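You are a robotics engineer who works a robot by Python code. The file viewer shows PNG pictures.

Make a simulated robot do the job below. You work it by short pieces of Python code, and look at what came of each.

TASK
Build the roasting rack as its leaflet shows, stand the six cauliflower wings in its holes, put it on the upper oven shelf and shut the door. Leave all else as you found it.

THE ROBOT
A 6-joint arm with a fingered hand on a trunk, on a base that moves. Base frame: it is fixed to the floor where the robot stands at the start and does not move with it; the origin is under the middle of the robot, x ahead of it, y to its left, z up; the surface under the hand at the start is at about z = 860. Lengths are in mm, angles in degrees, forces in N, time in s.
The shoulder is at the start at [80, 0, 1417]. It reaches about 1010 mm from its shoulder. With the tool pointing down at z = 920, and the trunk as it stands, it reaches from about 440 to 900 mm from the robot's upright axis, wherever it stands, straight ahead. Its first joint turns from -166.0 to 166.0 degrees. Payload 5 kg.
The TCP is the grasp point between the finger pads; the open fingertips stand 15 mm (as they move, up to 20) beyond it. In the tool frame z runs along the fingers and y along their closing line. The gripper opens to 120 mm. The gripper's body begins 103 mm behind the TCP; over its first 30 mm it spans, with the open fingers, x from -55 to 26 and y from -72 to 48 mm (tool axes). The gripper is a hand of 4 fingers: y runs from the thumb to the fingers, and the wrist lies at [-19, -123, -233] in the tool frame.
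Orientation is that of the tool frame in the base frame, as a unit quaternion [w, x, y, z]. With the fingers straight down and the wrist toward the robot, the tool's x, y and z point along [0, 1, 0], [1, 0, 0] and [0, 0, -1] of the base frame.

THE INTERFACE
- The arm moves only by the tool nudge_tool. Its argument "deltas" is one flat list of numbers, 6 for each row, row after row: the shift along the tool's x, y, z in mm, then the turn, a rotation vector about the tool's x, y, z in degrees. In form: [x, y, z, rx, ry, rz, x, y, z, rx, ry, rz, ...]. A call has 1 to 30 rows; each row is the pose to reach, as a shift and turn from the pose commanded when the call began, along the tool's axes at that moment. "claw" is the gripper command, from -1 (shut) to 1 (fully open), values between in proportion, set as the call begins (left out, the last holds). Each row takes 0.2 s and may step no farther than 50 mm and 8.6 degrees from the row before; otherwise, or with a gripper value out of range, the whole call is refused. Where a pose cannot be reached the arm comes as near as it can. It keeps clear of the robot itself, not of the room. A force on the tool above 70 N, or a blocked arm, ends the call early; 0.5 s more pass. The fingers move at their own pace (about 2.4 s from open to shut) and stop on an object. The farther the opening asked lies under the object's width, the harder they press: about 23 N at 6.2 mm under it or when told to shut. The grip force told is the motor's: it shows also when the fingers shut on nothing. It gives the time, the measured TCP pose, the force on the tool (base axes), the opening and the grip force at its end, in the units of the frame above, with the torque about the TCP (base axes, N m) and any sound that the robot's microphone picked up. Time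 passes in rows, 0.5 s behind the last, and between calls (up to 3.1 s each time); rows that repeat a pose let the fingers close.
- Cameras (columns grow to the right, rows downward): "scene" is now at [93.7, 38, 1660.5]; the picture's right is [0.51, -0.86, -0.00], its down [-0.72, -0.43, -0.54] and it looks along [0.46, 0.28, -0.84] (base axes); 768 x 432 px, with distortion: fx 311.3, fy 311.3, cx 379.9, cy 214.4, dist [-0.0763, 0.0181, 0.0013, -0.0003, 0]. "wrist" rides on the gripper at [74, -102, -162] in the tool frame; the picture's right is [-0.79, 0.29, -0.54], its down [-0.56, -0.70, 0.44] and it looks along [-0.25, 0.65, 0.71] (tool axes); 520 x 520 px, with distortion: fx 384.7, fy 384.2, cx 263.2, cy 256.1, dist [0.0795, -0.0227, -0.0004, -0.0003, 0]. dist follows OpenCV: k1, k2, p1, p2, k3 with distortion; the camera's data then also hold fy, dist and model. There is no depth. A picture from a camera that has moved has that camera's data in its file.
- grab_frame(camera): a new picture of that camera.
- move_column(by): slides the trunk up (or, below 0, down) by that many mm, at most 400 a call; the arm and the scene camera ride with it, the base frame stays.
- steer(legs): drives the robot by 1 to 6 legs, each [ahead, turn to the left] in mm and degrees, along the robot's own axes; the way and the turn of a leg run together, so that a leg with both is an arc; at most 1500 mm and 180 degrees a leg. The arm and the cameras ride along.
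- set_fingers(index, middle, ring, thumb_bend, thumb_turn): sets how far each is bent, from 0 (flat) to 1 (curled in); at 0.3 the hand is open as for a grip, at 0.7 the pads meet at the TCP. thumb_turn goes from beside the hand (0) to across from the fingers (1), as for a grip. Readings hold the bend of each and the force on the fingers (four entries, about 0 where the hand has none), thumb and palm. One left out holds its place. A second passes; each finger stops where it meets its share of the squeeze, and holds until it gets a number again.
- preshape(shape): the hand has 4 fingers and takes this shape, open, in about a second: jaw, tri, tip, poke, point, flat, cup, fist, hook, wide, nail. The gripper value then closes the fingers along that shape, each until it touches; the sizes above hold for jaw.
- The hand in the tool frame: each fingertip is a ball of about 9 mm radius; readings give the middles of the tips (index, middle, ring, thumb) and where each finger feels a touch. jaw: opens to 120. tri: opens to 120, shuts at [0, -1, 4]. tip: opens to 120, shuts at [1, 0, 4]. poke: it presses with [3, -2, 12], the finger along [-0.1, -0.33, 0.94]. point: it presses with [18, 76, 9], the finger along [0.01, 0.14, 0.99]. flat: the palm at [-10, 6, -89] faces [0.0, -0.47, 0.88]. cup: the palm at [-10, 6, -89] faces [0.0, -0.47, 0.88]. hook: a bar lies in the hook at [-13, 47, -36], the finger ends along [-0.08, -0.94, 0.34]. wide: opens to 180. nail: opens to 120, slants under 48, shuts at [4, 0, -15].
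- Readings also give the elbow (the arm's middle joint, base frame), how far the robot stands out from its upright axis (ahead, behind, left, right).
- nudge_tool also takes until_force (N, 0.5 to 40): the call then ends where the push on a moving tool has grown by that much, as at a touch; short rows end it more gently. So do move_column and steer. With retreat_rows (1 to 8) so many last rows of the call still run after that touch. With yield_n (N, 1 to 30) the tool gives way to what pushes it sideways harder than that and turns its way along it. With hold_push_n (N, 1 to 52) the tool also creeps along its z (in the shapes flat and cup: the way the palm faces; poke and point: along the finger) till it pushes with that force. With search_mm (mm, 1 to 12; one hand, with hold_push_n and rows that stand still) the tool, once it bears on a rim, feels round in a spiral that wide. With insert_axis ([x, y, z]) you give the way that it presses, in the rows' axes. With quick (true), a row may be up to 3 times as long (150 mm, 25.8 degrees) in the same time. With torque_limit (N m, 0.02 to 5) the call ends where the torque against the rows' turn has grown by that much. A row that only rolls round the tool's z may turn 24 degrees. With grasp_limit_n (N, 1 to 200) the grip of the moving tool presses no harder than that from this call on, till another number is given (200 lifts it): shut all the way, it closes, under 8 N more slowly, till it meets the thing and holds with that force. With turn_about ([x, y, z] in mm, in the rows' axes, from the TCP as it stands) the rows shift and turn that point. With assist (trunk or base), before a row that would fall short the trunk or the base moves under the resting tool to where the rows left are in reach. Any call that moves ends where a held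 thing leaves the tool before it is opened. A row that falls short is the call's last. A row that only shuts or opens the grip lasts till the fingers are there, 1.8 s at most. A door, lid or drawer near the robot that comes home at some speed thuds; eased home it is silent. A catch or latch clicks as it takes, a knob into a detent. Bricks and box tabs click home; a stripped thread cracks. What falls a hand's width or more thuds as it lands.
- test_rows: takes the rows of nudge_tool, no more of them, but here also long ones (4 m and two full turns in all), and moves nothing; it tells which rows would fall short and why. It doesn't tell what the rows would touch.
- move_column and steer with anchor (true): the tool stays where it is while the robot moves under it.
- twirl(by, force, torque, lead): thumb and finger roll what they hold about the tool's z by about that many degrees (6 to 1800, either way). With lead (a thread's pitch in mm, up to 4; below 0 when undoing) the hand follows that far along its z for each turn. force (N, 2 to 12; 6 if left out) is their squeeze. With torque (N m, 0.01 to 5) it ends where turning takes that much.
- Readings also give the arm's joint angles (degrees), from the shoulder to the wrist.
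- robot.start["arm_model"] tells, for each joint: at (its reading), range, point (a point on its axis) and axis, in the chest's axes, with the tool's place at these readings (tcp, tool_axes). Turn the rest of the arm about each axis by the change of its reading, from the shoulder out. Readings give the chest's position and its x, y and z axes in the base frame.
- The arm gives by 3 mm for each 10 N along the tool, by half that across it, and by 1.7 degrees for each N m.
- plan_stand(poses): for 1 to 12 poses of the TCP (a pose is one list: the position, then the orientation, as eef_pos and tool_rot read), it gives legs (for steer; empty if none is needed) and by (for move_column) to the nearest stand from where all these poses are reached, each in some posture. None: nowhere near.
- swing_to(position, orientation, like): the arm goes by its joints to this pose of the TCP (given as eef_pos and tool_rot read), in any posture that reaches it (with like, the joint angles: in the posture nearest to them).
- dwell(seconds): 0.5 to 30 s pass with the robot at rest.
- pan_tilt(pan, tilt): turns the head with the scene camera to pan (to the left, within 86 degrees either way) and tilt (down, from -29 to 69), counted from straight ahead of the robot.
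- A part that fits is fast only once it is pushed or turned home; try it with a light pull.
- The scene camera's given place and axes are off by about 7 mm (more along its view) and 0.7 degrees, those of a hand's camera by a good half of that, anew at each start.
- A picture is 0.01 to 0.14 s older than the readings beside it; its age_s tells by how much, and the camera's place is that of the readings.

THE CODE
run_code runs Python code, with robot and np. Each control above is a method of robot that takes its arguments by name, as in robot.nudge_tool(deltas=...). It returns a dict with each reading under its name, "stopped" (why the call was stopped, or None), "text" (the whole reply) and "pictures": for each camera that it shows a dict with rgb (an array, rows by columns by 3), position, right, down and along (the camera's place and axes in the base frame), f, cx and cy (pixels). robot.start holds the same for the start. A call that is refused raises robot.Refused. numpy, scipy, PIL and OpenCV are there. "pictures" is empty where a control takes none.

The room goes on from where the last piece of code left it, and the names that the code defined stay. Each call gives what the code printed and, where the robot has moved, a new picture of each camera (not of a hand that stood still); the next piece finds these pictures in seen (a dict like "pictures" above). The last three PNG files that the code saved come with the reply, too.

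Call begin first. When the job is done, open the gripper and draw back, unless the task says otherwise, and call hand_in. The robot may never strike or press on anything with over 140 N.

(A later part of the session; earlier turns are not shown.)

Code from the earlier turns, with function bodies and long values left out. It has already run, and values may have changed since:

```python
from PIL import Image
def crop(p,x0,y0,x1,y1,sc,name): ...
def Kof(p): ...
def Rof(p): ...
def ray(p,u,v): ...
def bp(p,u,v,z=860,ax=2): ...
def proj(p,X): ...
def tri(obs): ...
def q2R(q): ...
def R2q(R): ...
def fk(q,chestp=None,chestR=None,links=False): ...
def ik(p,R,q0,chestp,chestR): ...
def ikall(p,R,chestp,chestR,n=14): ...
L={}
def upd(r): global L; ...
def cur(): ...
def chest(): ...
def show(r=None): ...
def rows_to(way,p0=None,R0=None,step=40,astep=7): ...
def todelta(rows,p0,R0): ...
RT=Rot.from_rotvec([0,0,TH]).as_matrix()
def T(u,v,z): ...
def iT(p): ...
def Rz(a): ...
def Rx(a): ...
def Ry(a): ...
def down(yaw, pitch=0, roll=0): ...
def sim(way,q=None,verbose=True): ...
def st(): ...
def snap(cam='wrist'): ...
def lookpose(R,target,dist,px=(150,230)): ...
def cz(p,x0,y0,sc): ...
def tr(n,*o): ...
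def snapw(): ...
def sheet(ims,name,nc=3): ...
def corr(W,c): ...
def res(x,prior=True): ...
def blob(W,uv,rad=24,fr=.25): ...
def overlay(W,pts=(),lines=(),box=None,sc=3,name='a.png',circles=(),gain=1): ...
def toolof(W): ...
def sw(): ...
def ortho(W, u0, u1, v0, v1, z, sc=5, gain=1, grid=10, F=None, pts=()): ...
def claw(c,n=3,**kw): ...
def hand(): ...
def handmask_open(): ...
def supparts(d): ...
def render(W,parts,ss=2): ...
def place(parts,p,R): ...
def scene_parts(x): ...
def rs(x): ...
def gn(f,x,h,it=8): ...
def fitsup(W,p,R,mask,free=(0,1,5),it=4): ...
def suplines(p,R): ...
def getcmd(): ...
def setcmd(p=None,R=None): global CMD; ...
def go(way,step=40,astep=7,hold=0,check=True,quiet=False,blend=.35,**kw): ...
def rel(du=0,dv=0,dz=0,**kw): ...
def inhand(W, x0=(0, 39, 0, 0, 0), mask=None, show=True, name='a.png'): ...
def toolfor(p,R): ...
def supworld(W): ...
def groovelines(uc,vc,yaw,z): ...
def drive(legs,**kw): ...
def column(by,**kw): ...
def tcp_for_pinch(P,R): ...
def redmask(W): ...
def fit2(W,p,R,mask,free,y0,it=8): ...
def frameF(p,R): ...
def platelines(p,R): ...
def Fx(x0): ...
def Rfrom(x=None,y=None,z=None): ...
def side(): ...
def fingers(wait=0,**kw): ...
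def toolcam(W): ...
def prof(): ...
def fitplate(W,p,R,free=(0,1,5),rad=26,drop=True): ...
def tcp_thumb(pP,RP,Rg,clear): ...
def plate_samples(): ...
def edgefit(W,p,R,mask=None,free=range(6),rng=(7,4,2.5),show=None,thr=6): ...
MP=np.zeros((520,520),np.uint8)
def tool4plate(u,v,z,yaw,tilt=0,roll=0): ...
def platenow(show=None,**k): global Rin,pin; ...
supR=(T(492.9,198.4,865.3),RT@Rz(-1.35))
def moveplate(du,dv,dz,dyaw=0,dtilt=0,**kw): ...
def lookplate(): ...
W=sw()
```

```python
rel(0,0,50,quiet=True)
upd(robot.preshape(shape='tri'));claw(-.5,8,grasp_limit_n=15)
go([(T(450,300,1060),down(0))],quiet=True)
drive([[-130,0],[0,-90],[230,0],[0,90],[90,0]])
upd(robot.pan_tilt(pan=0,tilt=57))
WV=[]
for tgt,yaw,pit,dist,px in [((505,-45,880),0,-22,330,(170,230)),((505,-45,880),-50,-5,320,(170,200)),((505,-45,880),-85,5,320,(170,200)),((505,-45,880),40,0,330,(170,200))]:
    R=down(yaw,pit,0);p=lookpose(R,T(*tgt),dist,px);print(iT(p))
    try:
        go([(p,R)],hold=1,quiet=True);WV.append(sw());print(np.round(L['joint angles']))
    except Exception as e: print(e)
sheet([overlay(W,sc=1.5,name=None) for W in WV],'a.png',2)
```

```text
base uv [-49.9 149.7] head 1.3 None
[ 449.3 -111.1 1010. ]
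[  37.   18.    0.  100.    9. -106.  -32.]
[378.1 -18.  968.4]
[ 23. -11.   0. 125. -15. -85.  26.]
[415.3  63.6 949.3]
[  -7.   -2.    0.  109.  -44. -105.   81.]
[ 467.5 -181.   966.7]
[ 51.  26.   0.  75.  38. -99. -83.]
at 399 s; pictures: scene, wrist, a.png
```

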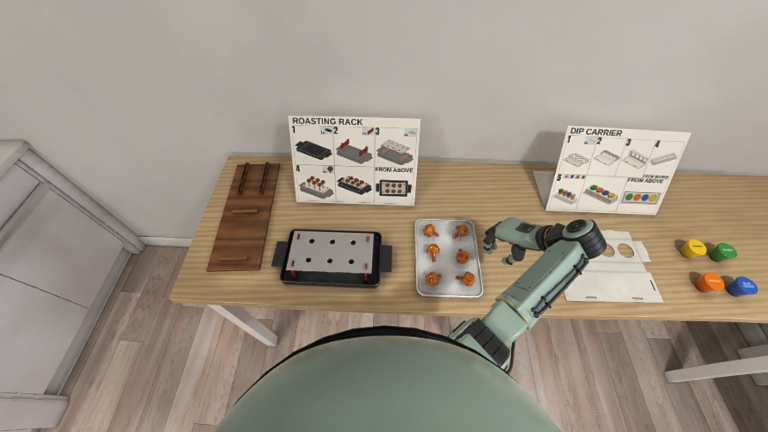

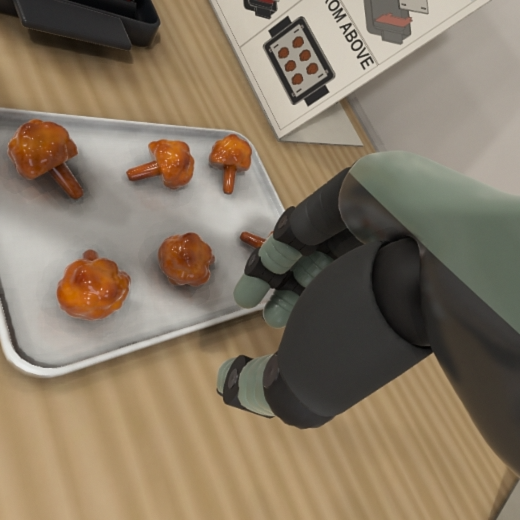

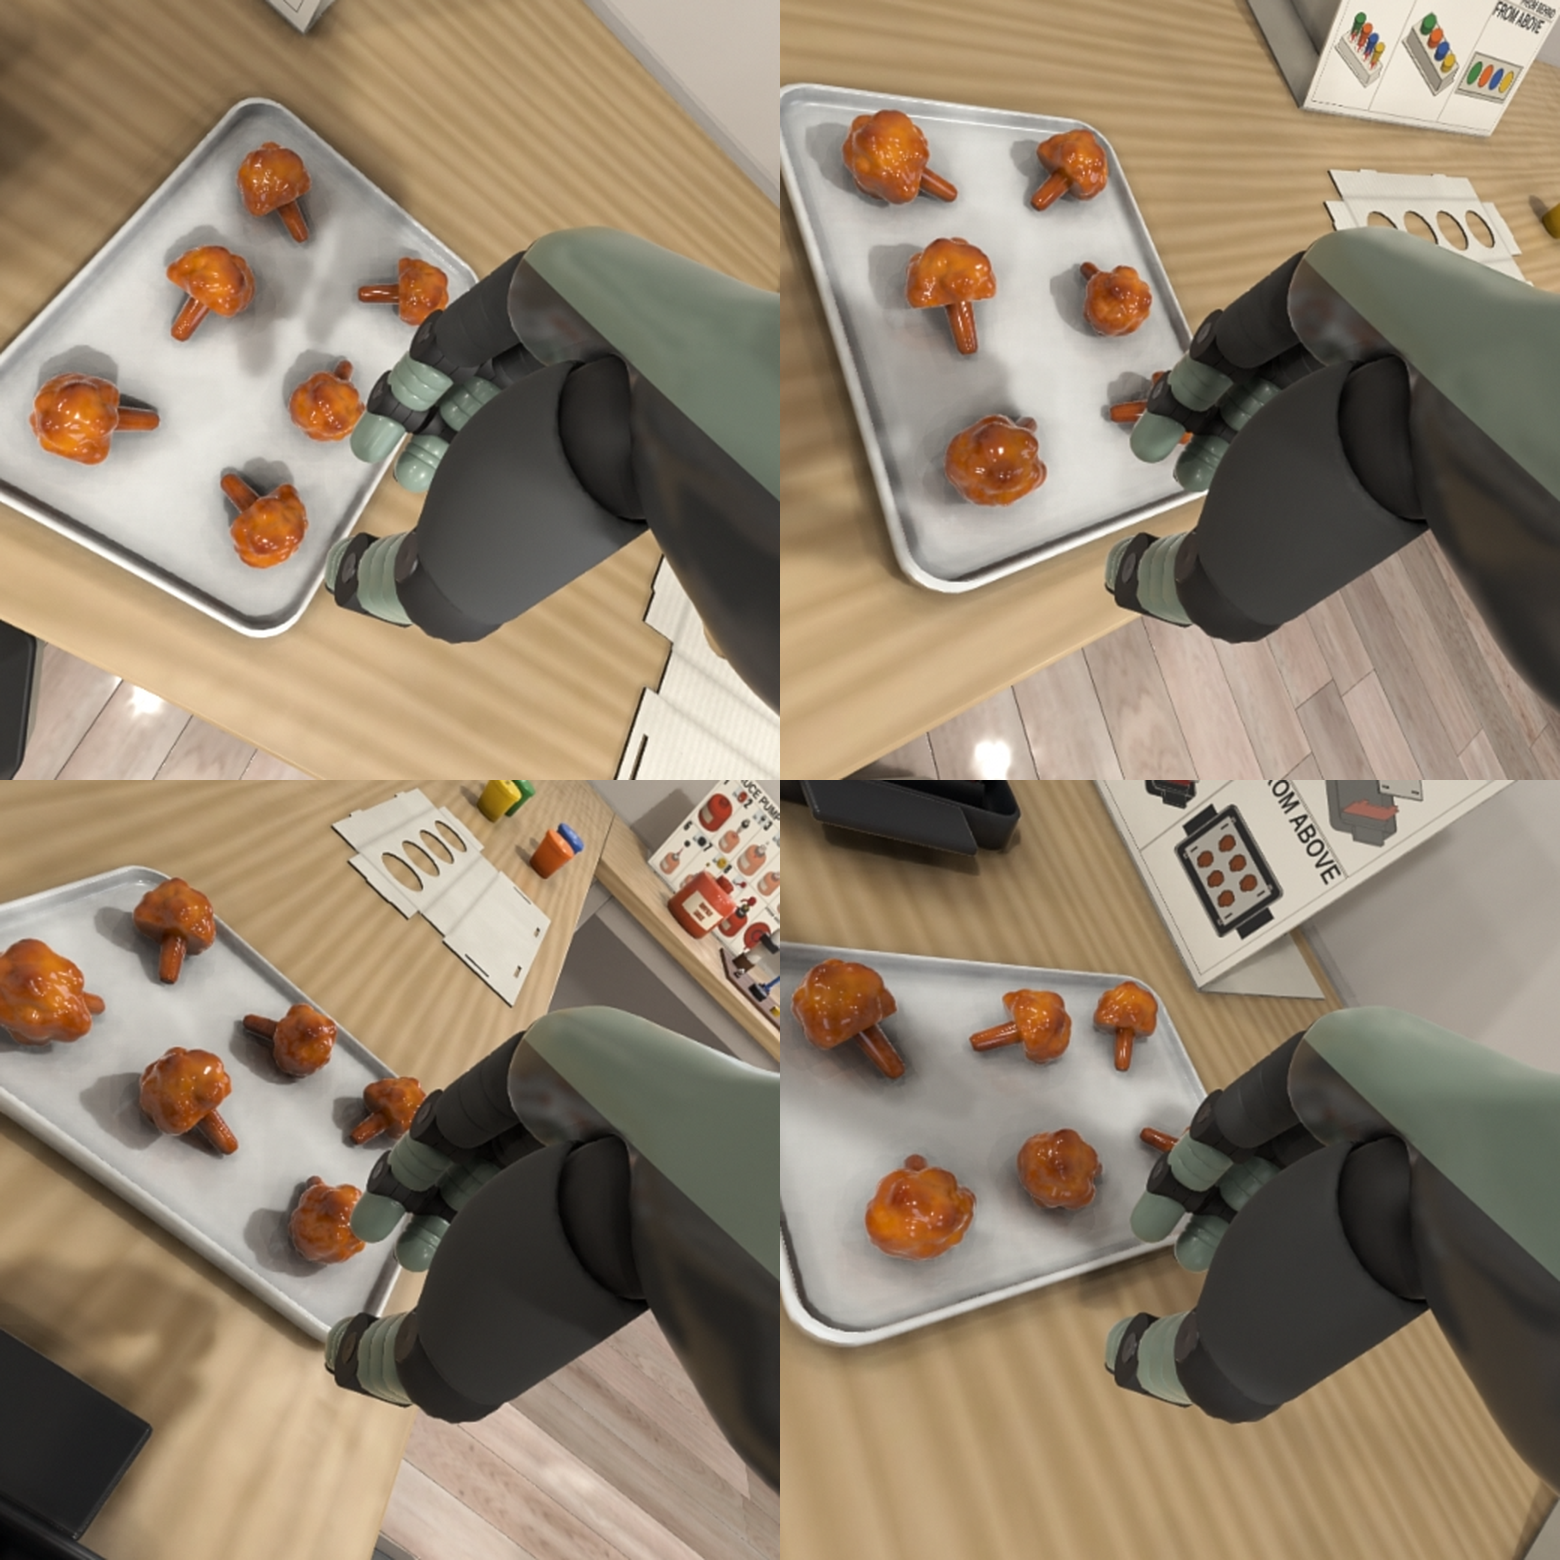

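```python
c=[cz(WV[0],0,0,1.5),cz(WV[1],-520,0,1.5),cz(WV[2],0,-520,1.5),cz(WV[3],-520,-520,1.5)]
tips0=[tr('t1',c[0](299,235),c[1](949,194),c[2](97,1004),c[3](1122,1064)),
tr('t2',c[0](366,294),c[1](1041,203),c[2](170,975),c[3](1147,1134)),
tr('t3',c[0](180,331),c[1](967,345),c[2](229,1145),c[3](978,1043)),
tr('t4',c[0](343,368),c[1](1088,269),c[2](251,1023)),
tr('t5',c[0](151,421),c[3](896,1069)),
tr('t6',c[0](229,482),c[1](1117,411),c[2](358,1136),c[3](915,1163))]
heads0=[tr('h1',c[0](273,180),c[1](886,157),c[2](40,993),c[3](1127,1010)),
tr('h2',c[0](422,288),c[1](1075,165),c[2](175,917)),
tr('h3',c[0](213,281),c[1](951,273),c[2](186,1090),c[3](1040,1025)),
tr('h4',c[0](325,406),c[1](1118,301),c[2](303,1040),c[3](1060,1169)),
tr('h5',c[0](75,418),c[1](995,460),c[2](326,1220),c[3](842,1002)),
tr('h6',c[0](268,528),c[2](394,1105),c[3](920,1211))]
for t,h in zip(tips0,heads0):
    d=t-h;print(np.linalg.norm(d).round(1),'az',np.degrees(np.arctan2(d[1],d[0])).round(),'el',np.degrees(np.arcsin(d[2]/np.linalg.norm(d))).round())
def orangemask(W):
    f=W['rgb'].astype(float)+3;r,g,b=f[...,0],f[...,1],f[...,2]
    return np.clip(((r-b)/(r+b)-.42)/.14,0,1)*(r>40)*np.clip(((r-g)/(r+g)-.12)/.06,0,1)
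sheet([np.uint8(np.dstack([orangemask(W)]*3)*255) for W in WV],'a.png',2)
crop(WV[1],70,60,270,260,5,'b.png')
```

```text
t1 [584.8 -29.6 869.2] [0.6, 1.2, 2.3, 0.7]
t2 [579.2 -83.3 868.9] [0.8, 0.5, 1.0, 1.1]
t3 [492.7  -8.9 868.2] [0.6, 1.3, 1.2, 1.3]
t4 [530.7 -96.7 868.3] [1.3, 0.7, 0.8]
t5 [443.1 -24.8 869.6] [0.2, 0.2]
t6 [437.6 -76.8 868.6] [1.4, 1.4, 1.3, 1.8]
h1 [594.1   0.8 885.6] [1.6, 2.8, 1.9, 0.4]
h2 [ 599.7 -110.6  881.8] [1.0, 2.0, 1.3]
h3 [524.5  -8.  883.9] [2.4, 2.9, 0.7, 1.2]
h4 [500.3 -98.5 881.8] [1.5, 0.6, 1.2, 1.0]
h5 [427.9   3.6 882.8] [4.1, 0.9, 5.5, 3.9]
h6 [ 427.9 -106.4  882.3] [3.1, 3.9, 2.5]
35.8 az -107.0 el -27.0
36.5 az 127.0 el -21.0
35.4 az -178.0 el -26.0
33.3 az 3.0 el -24.0
34.8 az -62.0 el -22.0
34.1 az 72.0 el -24.0
at 399 s; pictures: a.png, b.png
```

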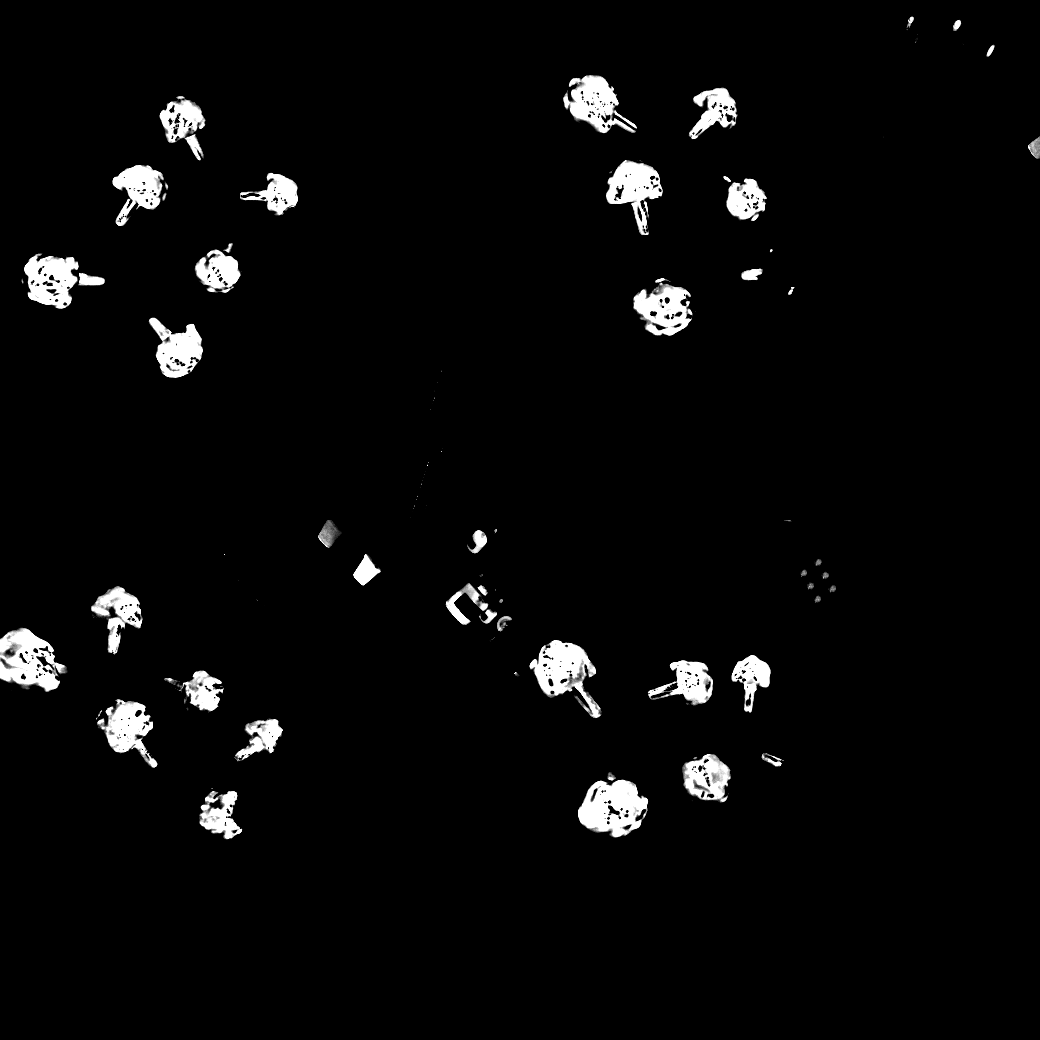

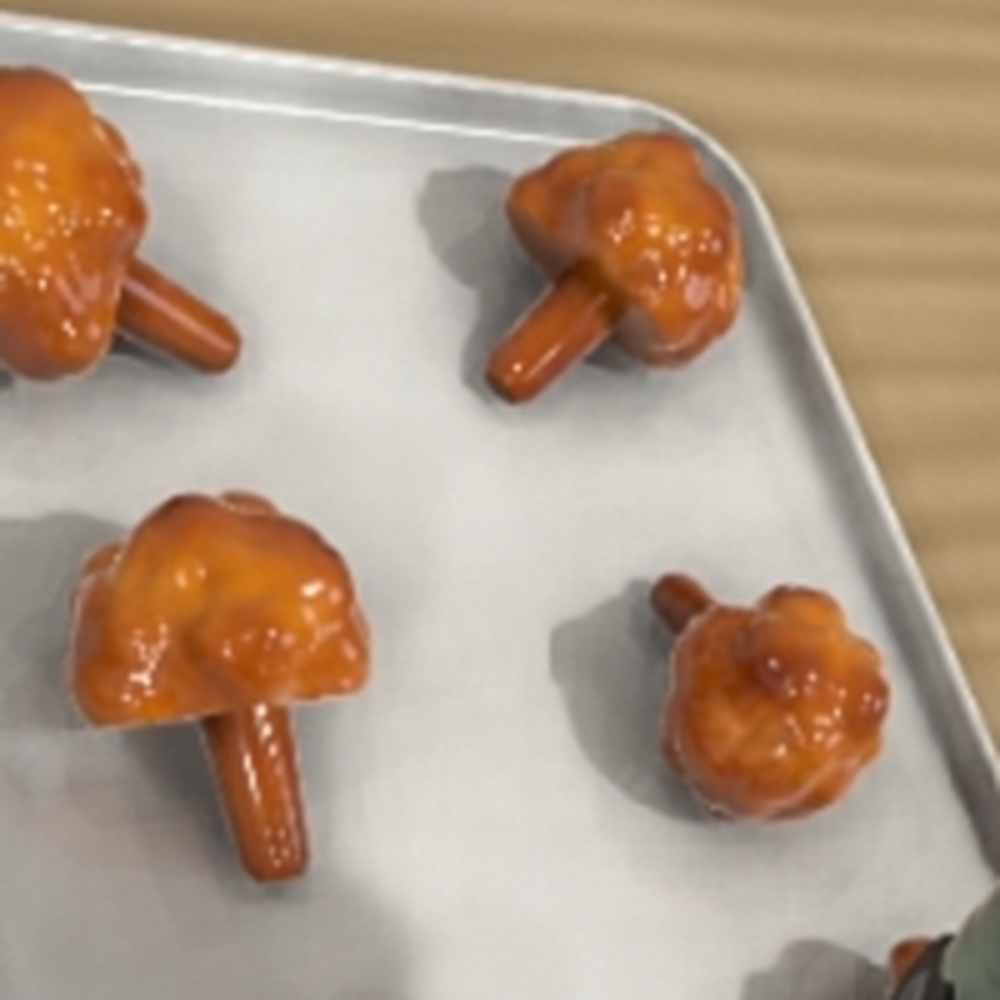

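```python
def seg(a,b,r,r2=None,n=None):
    a=np.array(a,float);b=np.array(b,float);r2=r if r2 is None else r2;n=n or max(2,int(np.linalg.norm(b-a)/7)+1)
    return [np.r_[a+(b-a)*t,r+(r2-r)*t] for t in np.linspace(0,1,n)]
def handspheres(gap,shape='tri'):
    y=gap/2+9;S=[]
    def chain(pts,rs):
        for i in range(len(pts)-1): S.extend(seg(pts[i],pts[i+1],rs[i],rs[i+1]))
    chain([(0,-y,4.5),(0,-(y*.8+15),-17),(0,-(y*.3+30),-52),(0,-38,-110)],[10,11,14,18])
    chain([(11,y,5),(12,y*.8+12,-11),(13,y*.5+24,-37),(13,38,-92)],[9.5,10,11,12])
    chain([(-11.5,y,4.5),(-12,y*.8+18,-10),(-13,y*.5+38,-42),(-12,40,-95)],[9.5,10,11,12])
    if shape=='tri': chain([(-33,-8,-65),(-35,-3,-47),(-36,24,-40),(-37,35,-90)],[9.5,10,11,12])
    else: chain([(-35.5,y,0),(-36,y*.8+16,-14),(-37,y*.5+32,-42),(-37,35,-90)],[9.5,10,11,12])
    for x in(-44,-28,-12,10): S.extend(seg((x,30,-98),(x*.6-6,-55,-150),16,20))
    S.extend(seg((-19,-60,-150),(-19,-123,-233),36,46));S.extend(seg((74,-102,-162),(20,-95,-190),26,15))
    return np.array(S)
def sdbox(P,c,h,yaw=0):
    q=np.abs((P-c)@Rz(yaw))-h;return np.linalg.norm(np.maximum(q,0),axis=1)+np.minimum(q.max(1),0)
def sdleaf(P,v0,v1):
    a=np.array([703,860.]);b=np.array([856,1106.]);X=P[:,[0,2]];t=np.clip((X-a)@(b-a)/((b-a)@(b-a)),0,1)
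    d=np.linalg.norm(X-a-t[:,None]*(b-a),axis=1);dv=np.maximum(np.maximum(v0-P[:,1],P[:,1]-v1),0);return np.hypot(d,dv)-4
def clearance(p,R,gap,heads,shape='tri',detail=False):
    S=handspheres(gap,shape);P=iT(S[:,:3]@R.T+p);r=S[:,3]
    D={'table':sdbox(P,[650,-200,843],[300,1000,20]),'plate':sdbox(P,[497,306,917],[66,125,1.6],-1.3),'tabs':np.minimum(sdbox(P,[499.5,414,905],[69,2.5,21.5],-1.3),sdbox(P,[494.5,198,905],[69,2.5,21.5],-1.3)),
       'tray':sdbox(P,[497,306,877],[92,183,17],-1.3),'leaf':np.minimum(sdleaf(P,30,460),sdleaf(P,-800,-370)),
       'rim':np.minimum.reduce([sdbox(P,[511,43,868],[130,3,8]),sdbox(P,[511,-147,868],[130,3,8]),sdbox(P,[381,-52,868],[3,95,8]),sdbox(P,[641,-52,868],[3,95,8])])}
    for i,h in enumerate(heads): D['w%d'%i]=np.linalg.norm(P-h,axis=1)-22.5
    m={k:float((d-r).min()) for k,d in D.items()}
    k=min(m,key=m.get);return (m[k],k) if not detail else {k:round(v,1) for k,v in m.items() if v<25}
Image.fromarray(ortho(WV[0],360,670,-170,70,875,3.2,1,20)).save('a.png')
wings=[dict(t=t,h=h) for t,h in zip(tips0,heads0)]
def ikq(p,R,q0=None):
    cp,cR=chest();loc=cR.T@(p-cp);a=-np.degrees(np.arctan2(loc[1],loc[0]-80))
    best=None
    for q0 in ([q0] if q0 is not None else [[a,15,0,95,0,-80,0],[a,15,0,95,50,-80,-90],[a,15,0,95,-50,-80,90]]):
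        q,e=ik(p,R,np.array(q0,float),cp,cR)
        if e<1 and q[5]<0: return q
    return None
def wingframe(w):
    d=w['t']-w['h'];d/=np.linalg.norm(d);return w['h']+3*d,d,np.degrees(np.arctan2(d[1],d[0]))
def pickpose(w,side,rho,pitch=0):
    g,d,az=wingframe(w);R=down(az-90*side,pitch,rho*side);return T(*g)-R@np.array([0,-.3,4.4]),R
for i,w in enumerate(wings):
    oth=[x['h'] for j,x in enumerate(wings) if j!=i]
    for side in(1,-1):
        out=[]
        for rho in(10,25,35):
            p,R=pickpose(w,side,rho);q=ikq(p,R);q2=ikq(p+[0,0,80],R,q) if q is not None else None
            out.append((rho,None if q is None else q[4:].round().tolist(),None if q2 is None else round(q2[5]),clearance(p,R,62,oth,detail=True)))
        print(i,side,round(wingframe(w)[2]-90*side));[print('    ',o) for o in out]
```

```text
0 1 -197
     (10, None, None, {'table': 9.6, 'rim': 0.5, 'w1': -3.8})
     (25, None, None, {'table': 6.8, 'rim': 0.5, 'w1': -3.1})
     (35, None, None, {'table': 5.0, 'leaf': 15.5, 'rim': 0.6, 'w1': -2.3})
0 -1 -17
     (10, [-13.0, -60.0, 4.0], -72, {'table': 9.2, 'rim': -3.0, 'w1': 3.1})
     (25, [-31.0, -61.0, 11.0], -73, {'table': 6.5, 'rim': -5.0, 'w1': 3.2})
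     (35, [-43.0, -63.0, 16.0], -73, {'table': 4.9, 'rim': -5.6, 'w1': 3.2})
1 1 37
     (10, None, None, {'table': 6.1, 'rim': -6.7})
     (25, None, None, {'table': 3.3, 'rim': -8.0})
     (35, None, None, {'table': 1.6, 'rim': -7.4})
1 -1 217
     (10, None, None, {'table': 5.7, 'rim': -5.9})
     (25, None, None, {'table': 3.0, 'rim': -5.8})
     (35, None, None, {'table': 1.4, 'rim': -5.6})
2 1 -268
     (10, [28.0, -100.0, -117.0], None, {'table': 8.0, 'rim': -0.8, 'w0': 14.6, 'w2': 21.4})
     (25, None, None, {'table': 5.1, 'rim': -1.8, 'w0': -0.3, 'w2': 22.5})
     (35, None, None, {'table': 3.4, 'rim': -3.6, 'w0': -9.9, 'w2': 22.9})
2 -1 -88
     (10, [-38.0, -96.0, 78.0], -107, {'table': 7.6, 'rim': 0.6, 'w2': 12.9})
     (25, [-40.0, -101.0, 75.0], -112, {'table': 4.9, 'rim': 0.6, 'w2': 15.3})
     (35, [-40.0, -99.0, 77.0], -114, {'table': 3.3, 'rim': 0.6, 'w2': 16.9})
3 1 -87
     (10, [-32.0, -74.0, 75.0], -86, {'table': 6.0, 'rim': -4.1, 'w2': 21.1, 'w4': 18.0})
     (25, [-28.0, -59.0, 81.0], -71, {'table': 3.1, 'rim': -4.7, 'w2': 22.7, 'w4': 3.1})
     (35, [-27.0, -46.0, 86.0], -59, {'table': 1.4, 'rim': -6.1, 'w2': 23.2, 'w4': -6.9})
3 -1 93
     (10, [33.0, -102.0, -135.0], -114, {'table': 5.6, 'rim': -2.5, 'w2': 11.8})
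     (25, [42.0, -99.0, -144.0], -109, {'table': 2.9, 'rim': -2.5, 'w2': 14.3})
     (35, [48.0, -96.0, -151.0], -106, {'table': 1.3, 'rim': -2.5, 'w2': 16.0})
4 1 -152
     (10, None, None, {'table': 7.1, 'rim': -3.9})
     (25, [-39.0, -113.0, 153.0], None, {'table': 4.2, 'rim': -4.7})
     (35, [-44.0, -110.0, 162.0], None, {'table': 2.5, 'rim': -5.0})
4 -1 28
     (10, [29.0, -74.0, -68.0], -86, {'table': 6.7, 'rim': 1.3, 'w2': 22.1})
     (25, [22.0, -57.0, -71.0], -70, {'table': 4.0, 'rim': 0.5})
     (35, [16.0, -45.0, -71.0], -58, {'table': 2.4, 'rim': -1.2})
5 1 -18
     (10, [26.0, -69.0, -28.0], -81, {'table': 6.5, 'rim': -1.3, 'w3': -1.5})
     (25, [40.0, -75.0, -32.0], -85, {'table': 3.7, 'rim': -1.3, 'w3': -0.7})
     (35, [49.0, -78.0, -34.0], -87, {'table': 2.0, 'rim': -1.3, 'w3': 0.0})
5 -1 162
     (10, None, None, {'table': 6.1, 'rim': -5.4, 'w3': 5.1})
     (25, None, None, {'table': 3.4, 'rim': -6.0, 'w3': 5.6})
     (35, None, None, {'table': 1.8, 'rim': -5.7, 'w3': 5.6})
at 399 s; pictures: a.png
```

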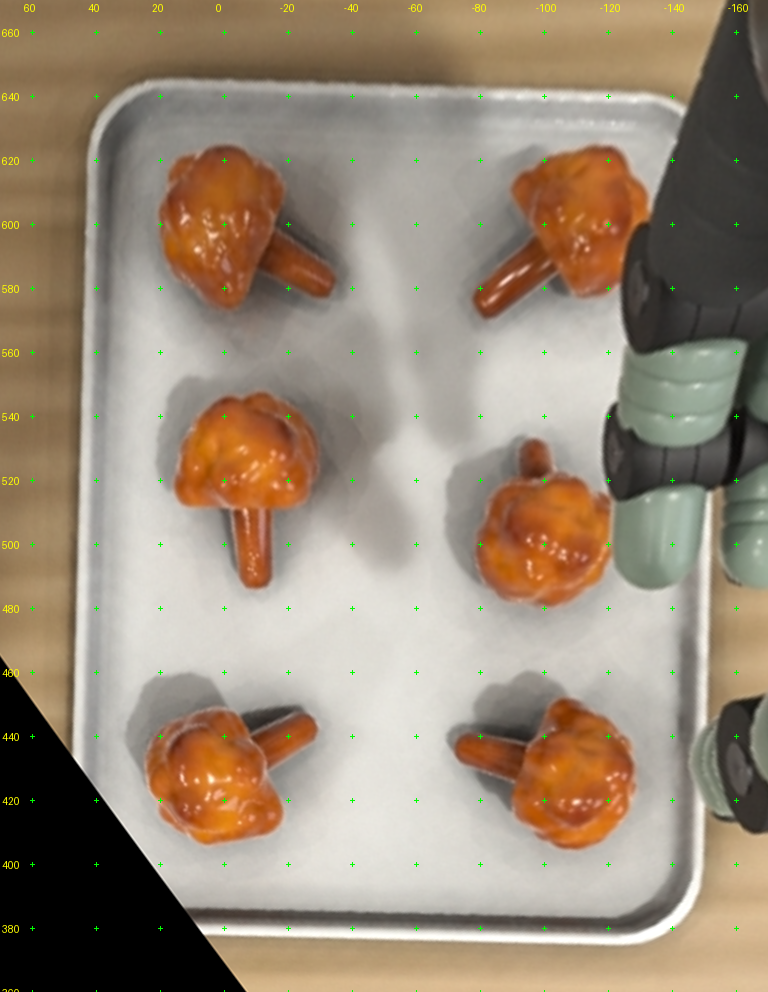

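```python
tr('rim far-left',c[0](243,100),c[3](1143,980));tr('rim near-right',c[0](262,634),c[3](842,1342))
sheet([ortho(V,380,480,-170,-100,z,4,1,10) for z in (872,878) for V in (WV[0],WV[3])],'a.png',4)
HOLES={(i,j):iT(T(497,306,918.4)+RT@Rz(-1.3)@np.array([du,dv,0])) for i,du in enumerate((-32,32)) for j,dv in enumerate((64,0,-64))}
def placepose(hole,psi,side,rho,res=5,hgt=7):
    R=down(psi,0,-side*(66-res-rho));return T(*(hole+[0,0,9+hgt]))-R@np.array([0,-.3,4.4]),R
Lsave=dict(L)
def fakebase(u,v,z=1517):
    L['chest position']=list(T(u,v,z));L['chest axes']=RT.T.tolist()
fakebase(0,90)
order=[(4,-1,30,(1,0)),(5,1,25,(0,0)),(2,-1,33,(1,1)),(3,1,28,(0,1)),(0,-1,33,(1,2)),(1,1,25,(0,2))]
left=list(range(6));placed=[]
for i,side,rho,hk in order:
    left.remove(i);oth=[wings[j]['h'] for j in left]
    for pit in(0,8):
        p,R=pickpose(wings[i],side,rho,pit);q=ikq(p,R);q2=ikq(p+[0,0,90],R,q) if q is not None else None
        print(i,pit,None if q is None else q.round().tolist(),None if q2 is None else round(q2[5]),clearance(p,R,54,oth,detail=True))
    o=[]
    for psi in range(-90,100,30):
        p,R=placepose(HOLES[hk],psi,side,rho);q=ikq(p+[0,0,40],R)
        cl=clearance(p,R,54,placed)
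        if q is not None: o.append((psi,round(cl[0]),cl[1],q[4:].round().astype(int).tolist()))
    print('   ',hk,o);placed.append(HOLES[hk]+[0,0,8])
L.update(Lsave)
```

```text
rim far-left [635.3  40.6 870.9] [2.7, 2.2]
rim near-right [ 383.4 -142.5  862.6] [9.2, 13.5]
4 0 [16.0, -25.0, 0.0, 116.0, 11.0, -45.0, -60.0] -60 {'table': 3.1, 'rim': 0.9}
4 8 [23.0, -28.0, 0.0, 114.0, 28.0, -38.0, -74.0] -52 {'table': 3.6, 'rim': 1.0}
    (1, 0) [(-90, 0, 'tabs', [-48, -110, 139]), (-60, 0, 'plate', [-45, -90, 114]), (-30, 0, 'plate', [-26, -68, 81]), (0, 1, 'plate', [9, -61, 33]), (30, 1, 'plate', [36, -75, -6]), (60, 0, 'plate', [46, -91, -33]), (90, -4, 'tabs', [45, -104, -59])]
5 0 [54.0, -7.0, 0.0, 100.0, 40.0, -75.0, -32.0] -87 {'table': 3.7, 'rim': 2.0, 'w3': 2.7}
5 8 [57.0, -10.0, 0.0, 99.0, 48.0, -70.0, -41.0] -81 {'table': 3.1, 'rim': -1.0, 'w3': 4.3}
    (0, 0) [(0, -3, 'w0', [-51, -103, 32]), (30, -1, 'plate', [-44, -83, 9]), (60, -4, 'tabs', [-21, -63, -23]), (90, -4, 'tabs', [18, -62, -73])]
2 0 [-3.0, 27.0, 0.0, 56.0, -39.0, -111.0, 75.0] None {'table': 3.6, 'rim': 4.0, 'w2': 19.2}
2 8 [-6.0, 28.0, 0.0, 50.0, -45.0, -111.0, 81.0] None {'table': 4.5, 'rim': 1.3, 'w2': 24.3}
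    (1, 1) [(-90, -3, 'w0', [-47, -110, 131]), (-60, 1, 'plate', [-42, -89, 106]), (-30, 1, 'plate', [-22, -68, 71]), (0, 1, 'plate', [13, -64, 23]), (30, 1, 'plate', [37, -80, -12]), (60, -1, 'w0', [45, -96, -38]), (90, -5, 'w0', [44, -109, -62])]
3 0 [14.0, -12.0, 0.0, 103.0, -33.0, -59.0, 91.0] -72 {'table': 2.6, 'rim': -3.5}
3 8 [9.0, -12.0, 0.0, 100.0, -45.0, -58.0, 99.0] -69 {'table': 2.5, 'rim': -0.1}
    (0, 1) [(0, -2, 'w2', [-49, -100, 28]), (30, 0, 'plate', [-38, -79, 4]), (60, -8, 'w1', [-10, -62, -34]), (90, -2, 'w1', [27, -69, -83])]
0 0 [-7.0, 7.0, 0.0, 85.0, -43.0, -70.0, 20.0] -81 {'table': 5.2, 'rim': -2.0}
0 8 [-9.0, 4.0, 0.0, 86.0, -50.0, -64.0, 29.0] -74 {'table': 6.2, 'plate': 23.8, 'tabs': 19.1, 'rim': 0.2}
    (1, 2) [(-90, -4, 'tabs', [-47, -108, 126]), (-60, -4, 'tabs', [-39, -85, 100]), (-30, 1, 'plate', [-14, -64, 61]), (0, 1, 'plate', [21, -68, 13]), (30, 1, 'plate', [40, -85, -19]), (60, -1, 'w2', [46, -102, -43]), (90, -5, 'w2', [43, -114, -66])]
1 0 [37.0, 45.0, 0.0, 22.0, 43.0, -82.0, -77.0] -99 {'table': 3.3, 'rim': -4.8}
1 8 None None {'table': 2.7, 'rim': -2.9}
    (0, 2) [(0, -3, 'w4', [-50, -97, 23]), (30, -1, 'plate', [-38, -75, -1]), (60, -9, 'w3', [-4, -57, -45]), (90, -3, 'w3', [35, -71, -96])]
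at 399 s; pictures: a.png
```

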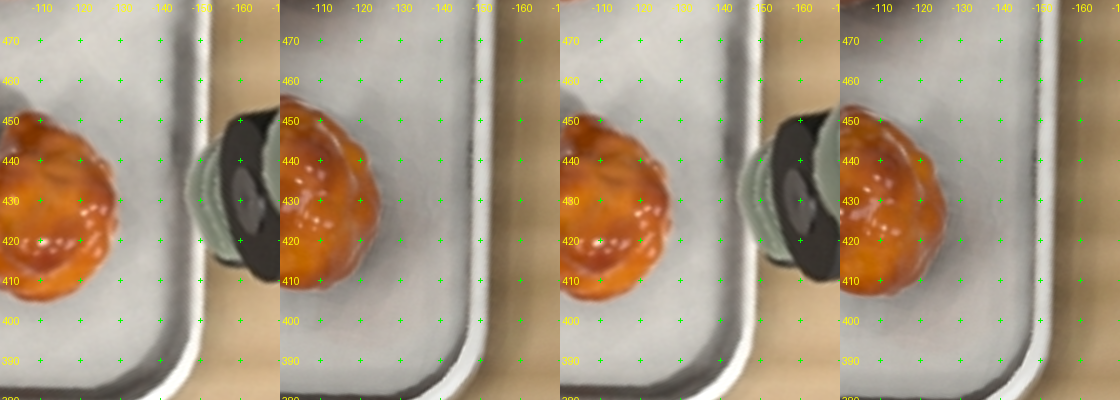

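```python
def clearance(p,R,gap,heads,shape='tri',detail=False):
    S=handspheres(gap,shape);P=iT(S[:,:3]@R.T+p);r=S[:,3]
    D={'table':sdbox(P,[650,-200,842.5],[300,1000,20]),'plate':sdbox(P,[497,306,917],[66,125,1.6],-1.3),'tabs':np.minimum.reduce([sdbox(P,[u,v,921],[9,2.5,5.5],-1.3) for u,v in[(453.5,414),(545.5,412),(448,199.5),(540,197.3)]]),
       'tray':sdbox(P,[497,306,877],[92,183,17],-1.3),'leaf':np.minimum(sdleaf(P,30,460),sdleaf(P,-800,-370)),
       'rim':np.minimum.reduce([sdbox(P,[511,43,863],[130,3,8]),sdbox(P,[511,-149,863],[130,3,8]),sdbox(P,[380,-52,863],[3,95,8]),sdbox(P,[642,-52,863],[3,95,8])])}
    for i,h in enumerate(heads): D['w%d'%i]=np.linalg.norm(P-h,axis=1)-22.5
    m={k:float((d-r).min()) for k,d in D.items()}
    k=min(m,key=m.get);return (m[k],k) if not detail else {k:round(v,1) for k,v in m.items() if v<25}
def winglines(h,t):
    d=(t-h)/np.linalg.norm(t-h);a=np.cross(d,[0,0,1.]) if abs(d[2])<.95 else np.cross(d,[1.,0,0]);a/=np.linalg.norm(a);b=np.cross(d,a);base=t-23*d
    ring=lambda c,r:[c+r*(np.cos(x)*a+np.sin(x)*b) for x in np.linspace(0,2*np.pi,17)]
    return [[h,t],ring(base,20),ring(base,6),ring(t,4.5)]
def approach(i,side,rho,pit=0,gap=58):
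    global wi,wside,wrho
    wi,wside,wrho=i,side,rho;w=wings[i];p,R=pickpose(w,side,rho,pit)
    go([(p+[0,0,70],R)],claw=gap/60-1,hold=2,quiet=True,grasp_limit_n=7)
    W=sw();i1=overlay(W,lines=winglines(T(*w['h']),T(*w['t'])),box=(120,260,380,520),sc=3,name=None)
    go([(p+[0,0,25],R),(p,R)],step=7,until_force=3);hand()
    W=sw();i2=overlay(W,lines=winglines(T(*w['h']),T(*w['t'])),box=(120,220,380,480),sc=3,name=None)
    sheet([i1,i2],'a.png',2);return W
go([(T(450,-60,1000),down(30,0,-15))],quiet=True)
W0=approach(4,-1,30)
```

```text
t 406.1 uvz [429.5   4.  885.5] y [0.882, 0.472, 0.001] z [0.238, -0.441, -0.866] F [ 0.2  1.1 -0.6] T [0.03, -0.02, 0.02] gap 55.3 grip 0.1 q [27.0, -15.0, 0.0, 109.0, 19.0, -51.0, -71.0] stop None 
gap 55.3 grip 0.1 bend [0.5, 0.51, 0.95, 0.52, 1.0] ff [0.1, 0.0, 0.0, 0.0, 0.0, 0.0] tips [[11.1, 37.3, 4.6], [-10.5, 37.3, 4.3], [-32.4, -8.3, -65.4], [-0.4, -39.8, 3.7]] {}
at 406 s; pictures: scene, wrist, a.png
```

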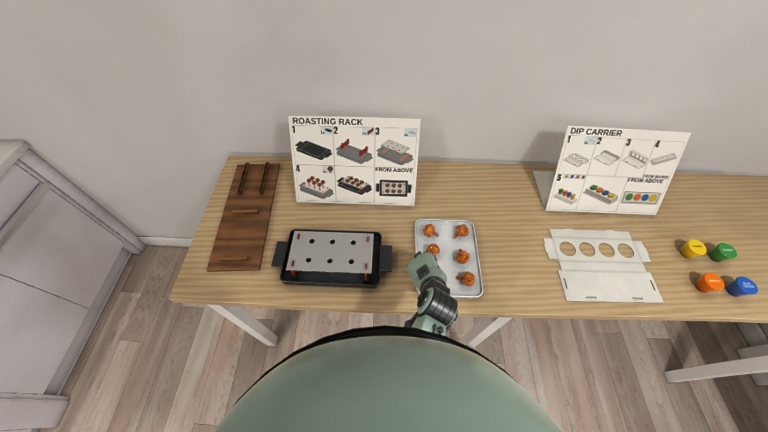

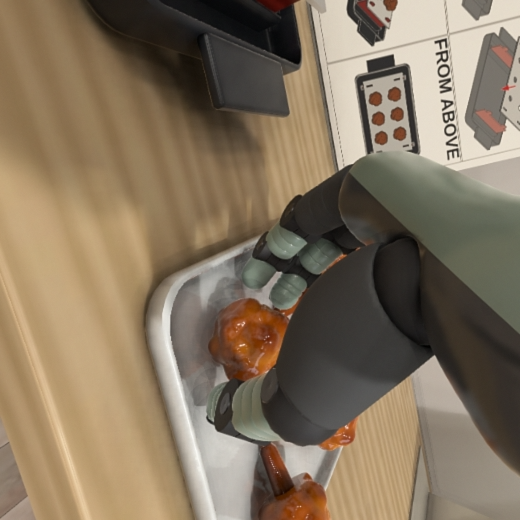

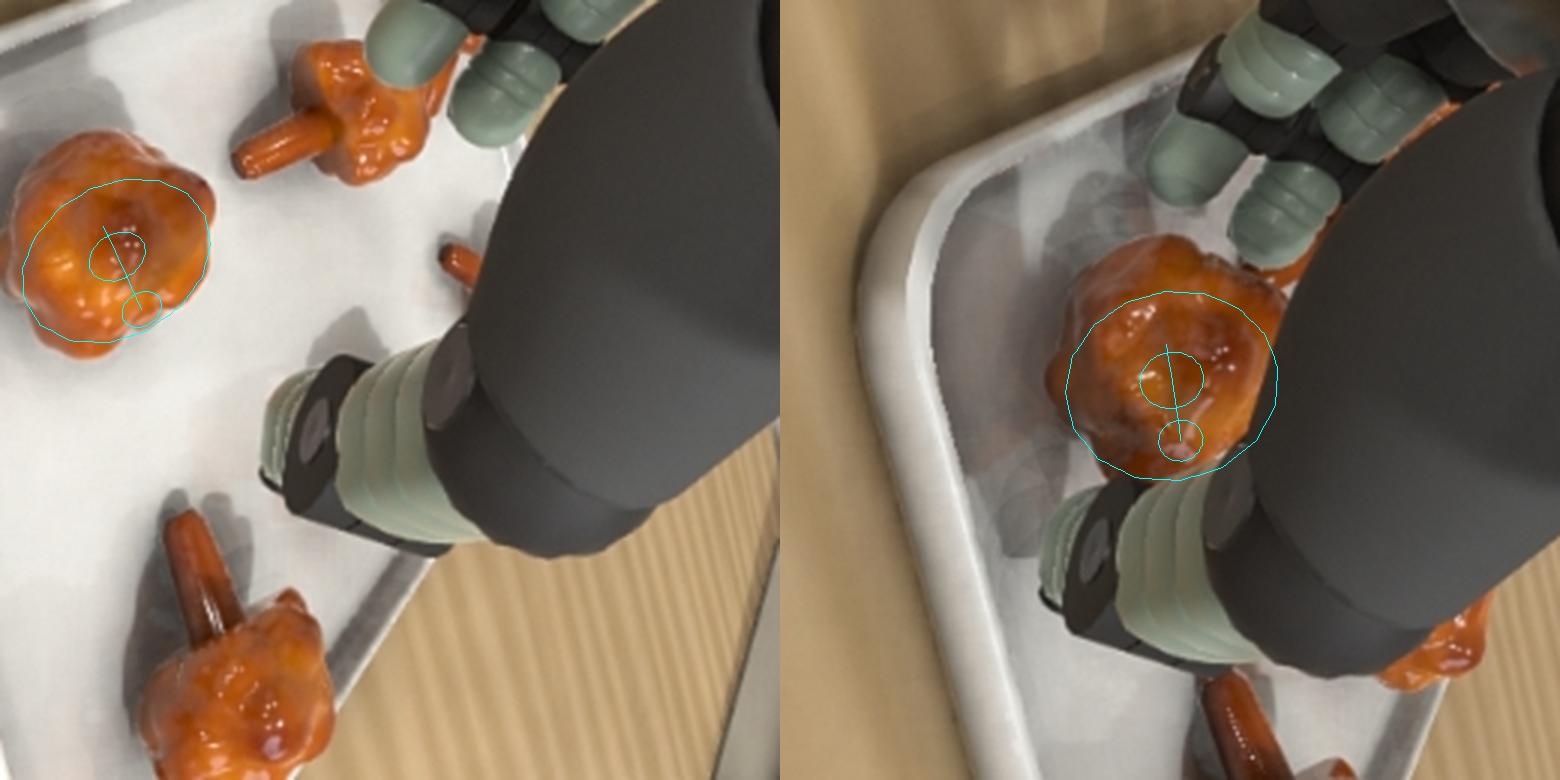

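```python
def grab(W0,lift=60):
    claw(-.45,6,grasp_limit_n=7);hand();st()
    W1=sw()
    rel(0,0,lift,step=8,hold=1);hand()
    W2=sw()
    sheet([overlay(V,box=(170,260,330,420),sc=3.3,name=None) for V in (W0,W1,W2)],'a.png',3);return W1,W2
W1,W2=grab(W0)
```

```text
gap 34.8 grip 4.4 bend [0.58, 0.6, 1.0, 0.57, 1.0] ff [2.9, 1.6, 0.0, 0.0, 4.4, 0.0] tips [[11.2, 25.8, 4.8], [-11.0, 23.3, 5.1], [-33.3, -7.1, -74.5], [-0.8, -29.8, 3.9]] {'touch': [[8.4, 19.5, 3.9], [-8.6, 17.3, 2.9], None, [-2.3, -22.4, 4.4]]}
t 407.9 uvz [429.5   4.  885.6] y [0.882, 0.472, 0.001] z [0.238, -0.441, -0.866] F [-0.   0.1 -0.1] T [-0.01, -0.01, 0.01] gap 34.8 grip 4.4 q [27.0, -15.0, 0.0, 109.0, 19.0, -51.0, -71.0] stop None {'touch': [[8.4, 19.5, 3.9], [-8.6, 17.3, 2.9], None, [-2.3, -22.4, 4.4]]}
t 409.8 uvz [429.2   3.6 945.4] y [0.882, 0.472, 0.001] z [0.238, -0.441, -0.866] F [-0.3  0.1 -0.4] T [0.01, 0.02, 0.0] gap 36.4 grip 5.6 q [27.0, -15.0, 0.0, 119.0, 17.0, -60.0, -67.0] stop None {'touch': [[9.1, 20.0, 4.3], [-8.5, 18.1, 2.6], None, [-1.7, -22.3, 4.4]]}
gap 36.4 grip 5.6 bend [0.59, 0.6, 1.0, 0.56, 1.0] ff [3.4, 2.2, 0.0, 0.0, 5.1, 0.0] tips [[11.2, 25.8, 4.8], [-11.0, 23.8, 3.5], [-33.1, -5.6, -77.5], [0.0, -29.3, 3.3]] {'touch': [[9.1, 20.0, 4.3], [-8.5, 18.1, 2.6], None, [-1.7, -22.3, 4.4]]}
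at 410 s; pictures: scene, wrist, a.png
```

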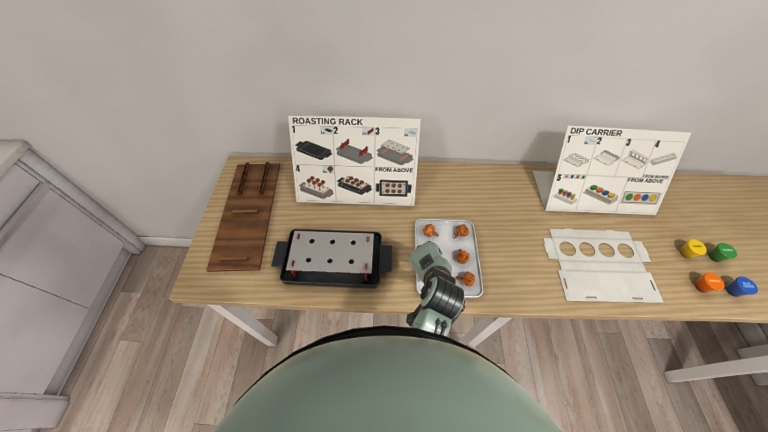

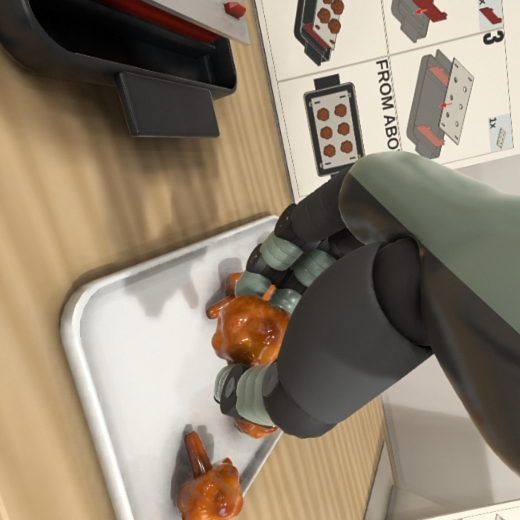

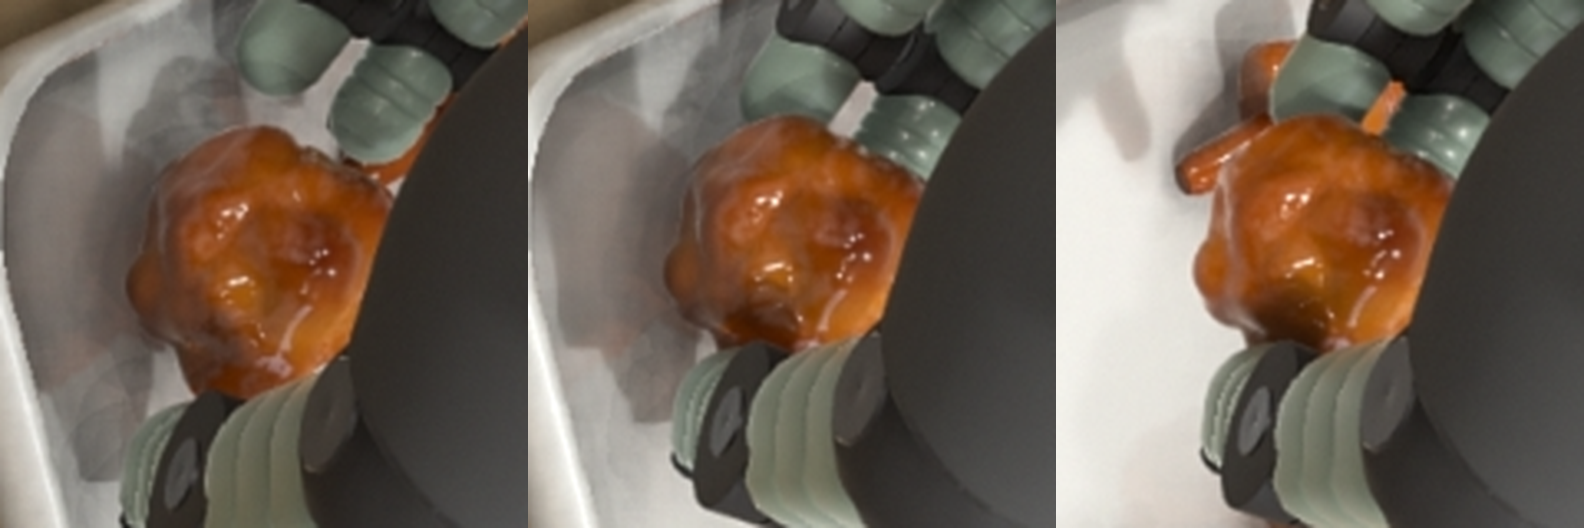

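```python
def wing_in_tool(W0,w,shift=(0,0,0)):
    return W0['tR'].T@(T(*w['h'])-W0['tp'])+shift,W0['tR'].T@(T(*w['t'])-W0['tp'])+shift
hT,tT=wing_in_tool(W0,wings[4],np.array([0,2.3,0]));print(hT,tT)
def Rstem(dT,dW,yW):
    # rotation taking tool-frame stem dir dT to table dir dW, tool y toward yW
    n=lambda a:np.array(a,float)/np.linalg.norm(a)
    a=n(dT);b=n(np.array([0,1,0])-a*a[1]);A=np.array([a,b,np.cross(a,b)]).T
    a=n(dW);b=n(np.array(yW)-a*np.dot(a,yW));B=np.array([a,b,np.cross(a,b)]).T
    return RT@B@A.T
dT=(tT-hT)/np.linalg.norm(tT-hT)
for nm,dW,yW,p in [('a',(0,1,-.3),(1,0,0),T(430,100,1400)),('b',(0,1,-.3),(.7,0,.7),T(430,100,1400)),('c',(0,1,-.5),(.2,0,1),T(430,100,1400)),('d',(.5,1,-.3),(.2,0,1),T(430,100,1400)),('e',(.3,1,-.5),(.7,-.3,-.3),T(430,100,1400))]:
    R=Rstem(dT,dW,yW);q=ikq(p,R);print(nm,iT(R[:,2]).round(2).tolist(),None if q is None else q.round())
```

```text
[1.7 1.5 2.4] [-19.6   1.5  30. ]
a [-0.0, 0.93, 0.36] [ 45.   7.   0. 121. 106. -83.  51.]
b [-0.42, 0.88, 0.2] [ 34.  20.   0.  95. 132. -96.   6.]
c [-0.6, 0.77, -0.23] None
d [-0.18, 0.98, -0.1] [  36.   25.    0.   95.  133. -100.  -27.]
e [0.5, 0.85, 0.17] [ 49.   2.   0. 147.  73. -85.  83.]
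at 410 s; pictures: none, as the robot has not moved
```

```python
Ra=Rstem(dT,(0,1,-.3),(1,0,0));Rb=Rstem(dT,(.5,1,-.3),(.2,0,1))
go([(T(430,30,1100),down(10,0,0))],quiet=True)
upd(robot.pan_tilt(pan=-5,tilt=43))
SH=[]
for R in (Ra,Rb):
    go([(T(430,100,1380),R)],step=30,astep=5,hold=1);S=snap('scene');S['tp'],S['tR']=cur();SH.append(S)
def showheld(S,hT,tT,SCc=None):
    p,R=S['tp'],S['tR'];V=S if SCc is None else corr(S,SCc);u,v=proj(V,p)[0].astype(int)
    return overlay(V,lines=winglines(p+R@hT,p+R@tT),circles=[(p+R@np.array(t),9,(255,255,0)) for t in L['fingertips']],box=(u-45,v-45,u+45,v+45),sc=8,name=None)
sheet([showheld(S,hT,tT) for S in SH],'a.png',2);hand()
```

```text
sim err 4.2 qend [ 44.6   6.    0.  118.7 106.3 -84.3  47.6] min elbow/wrist z [1116.7 1278.5] n 16
Traceback (most recent call last):
  File "code80", line 7, in <module>
    go([(T(430,100,1380),R)],step=30,astep=5,hold=1);S=snap('scene');S['tp'],S['tR']=cur();SH.append(S)
    ~~^^^^^^^^^^^^^^^^^^^^^^^^^^^^^^^^^^^^^^^^^^^^^^
  File "code20", line 11, in go
    if e>3: sim(way); raise Exception('unreachable')
                      ^^^^^^^^^^^^^^^^^^^^^^^^^^^^^^
Exception: unreachable
at 412 s; pictures: scene, wrist
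```

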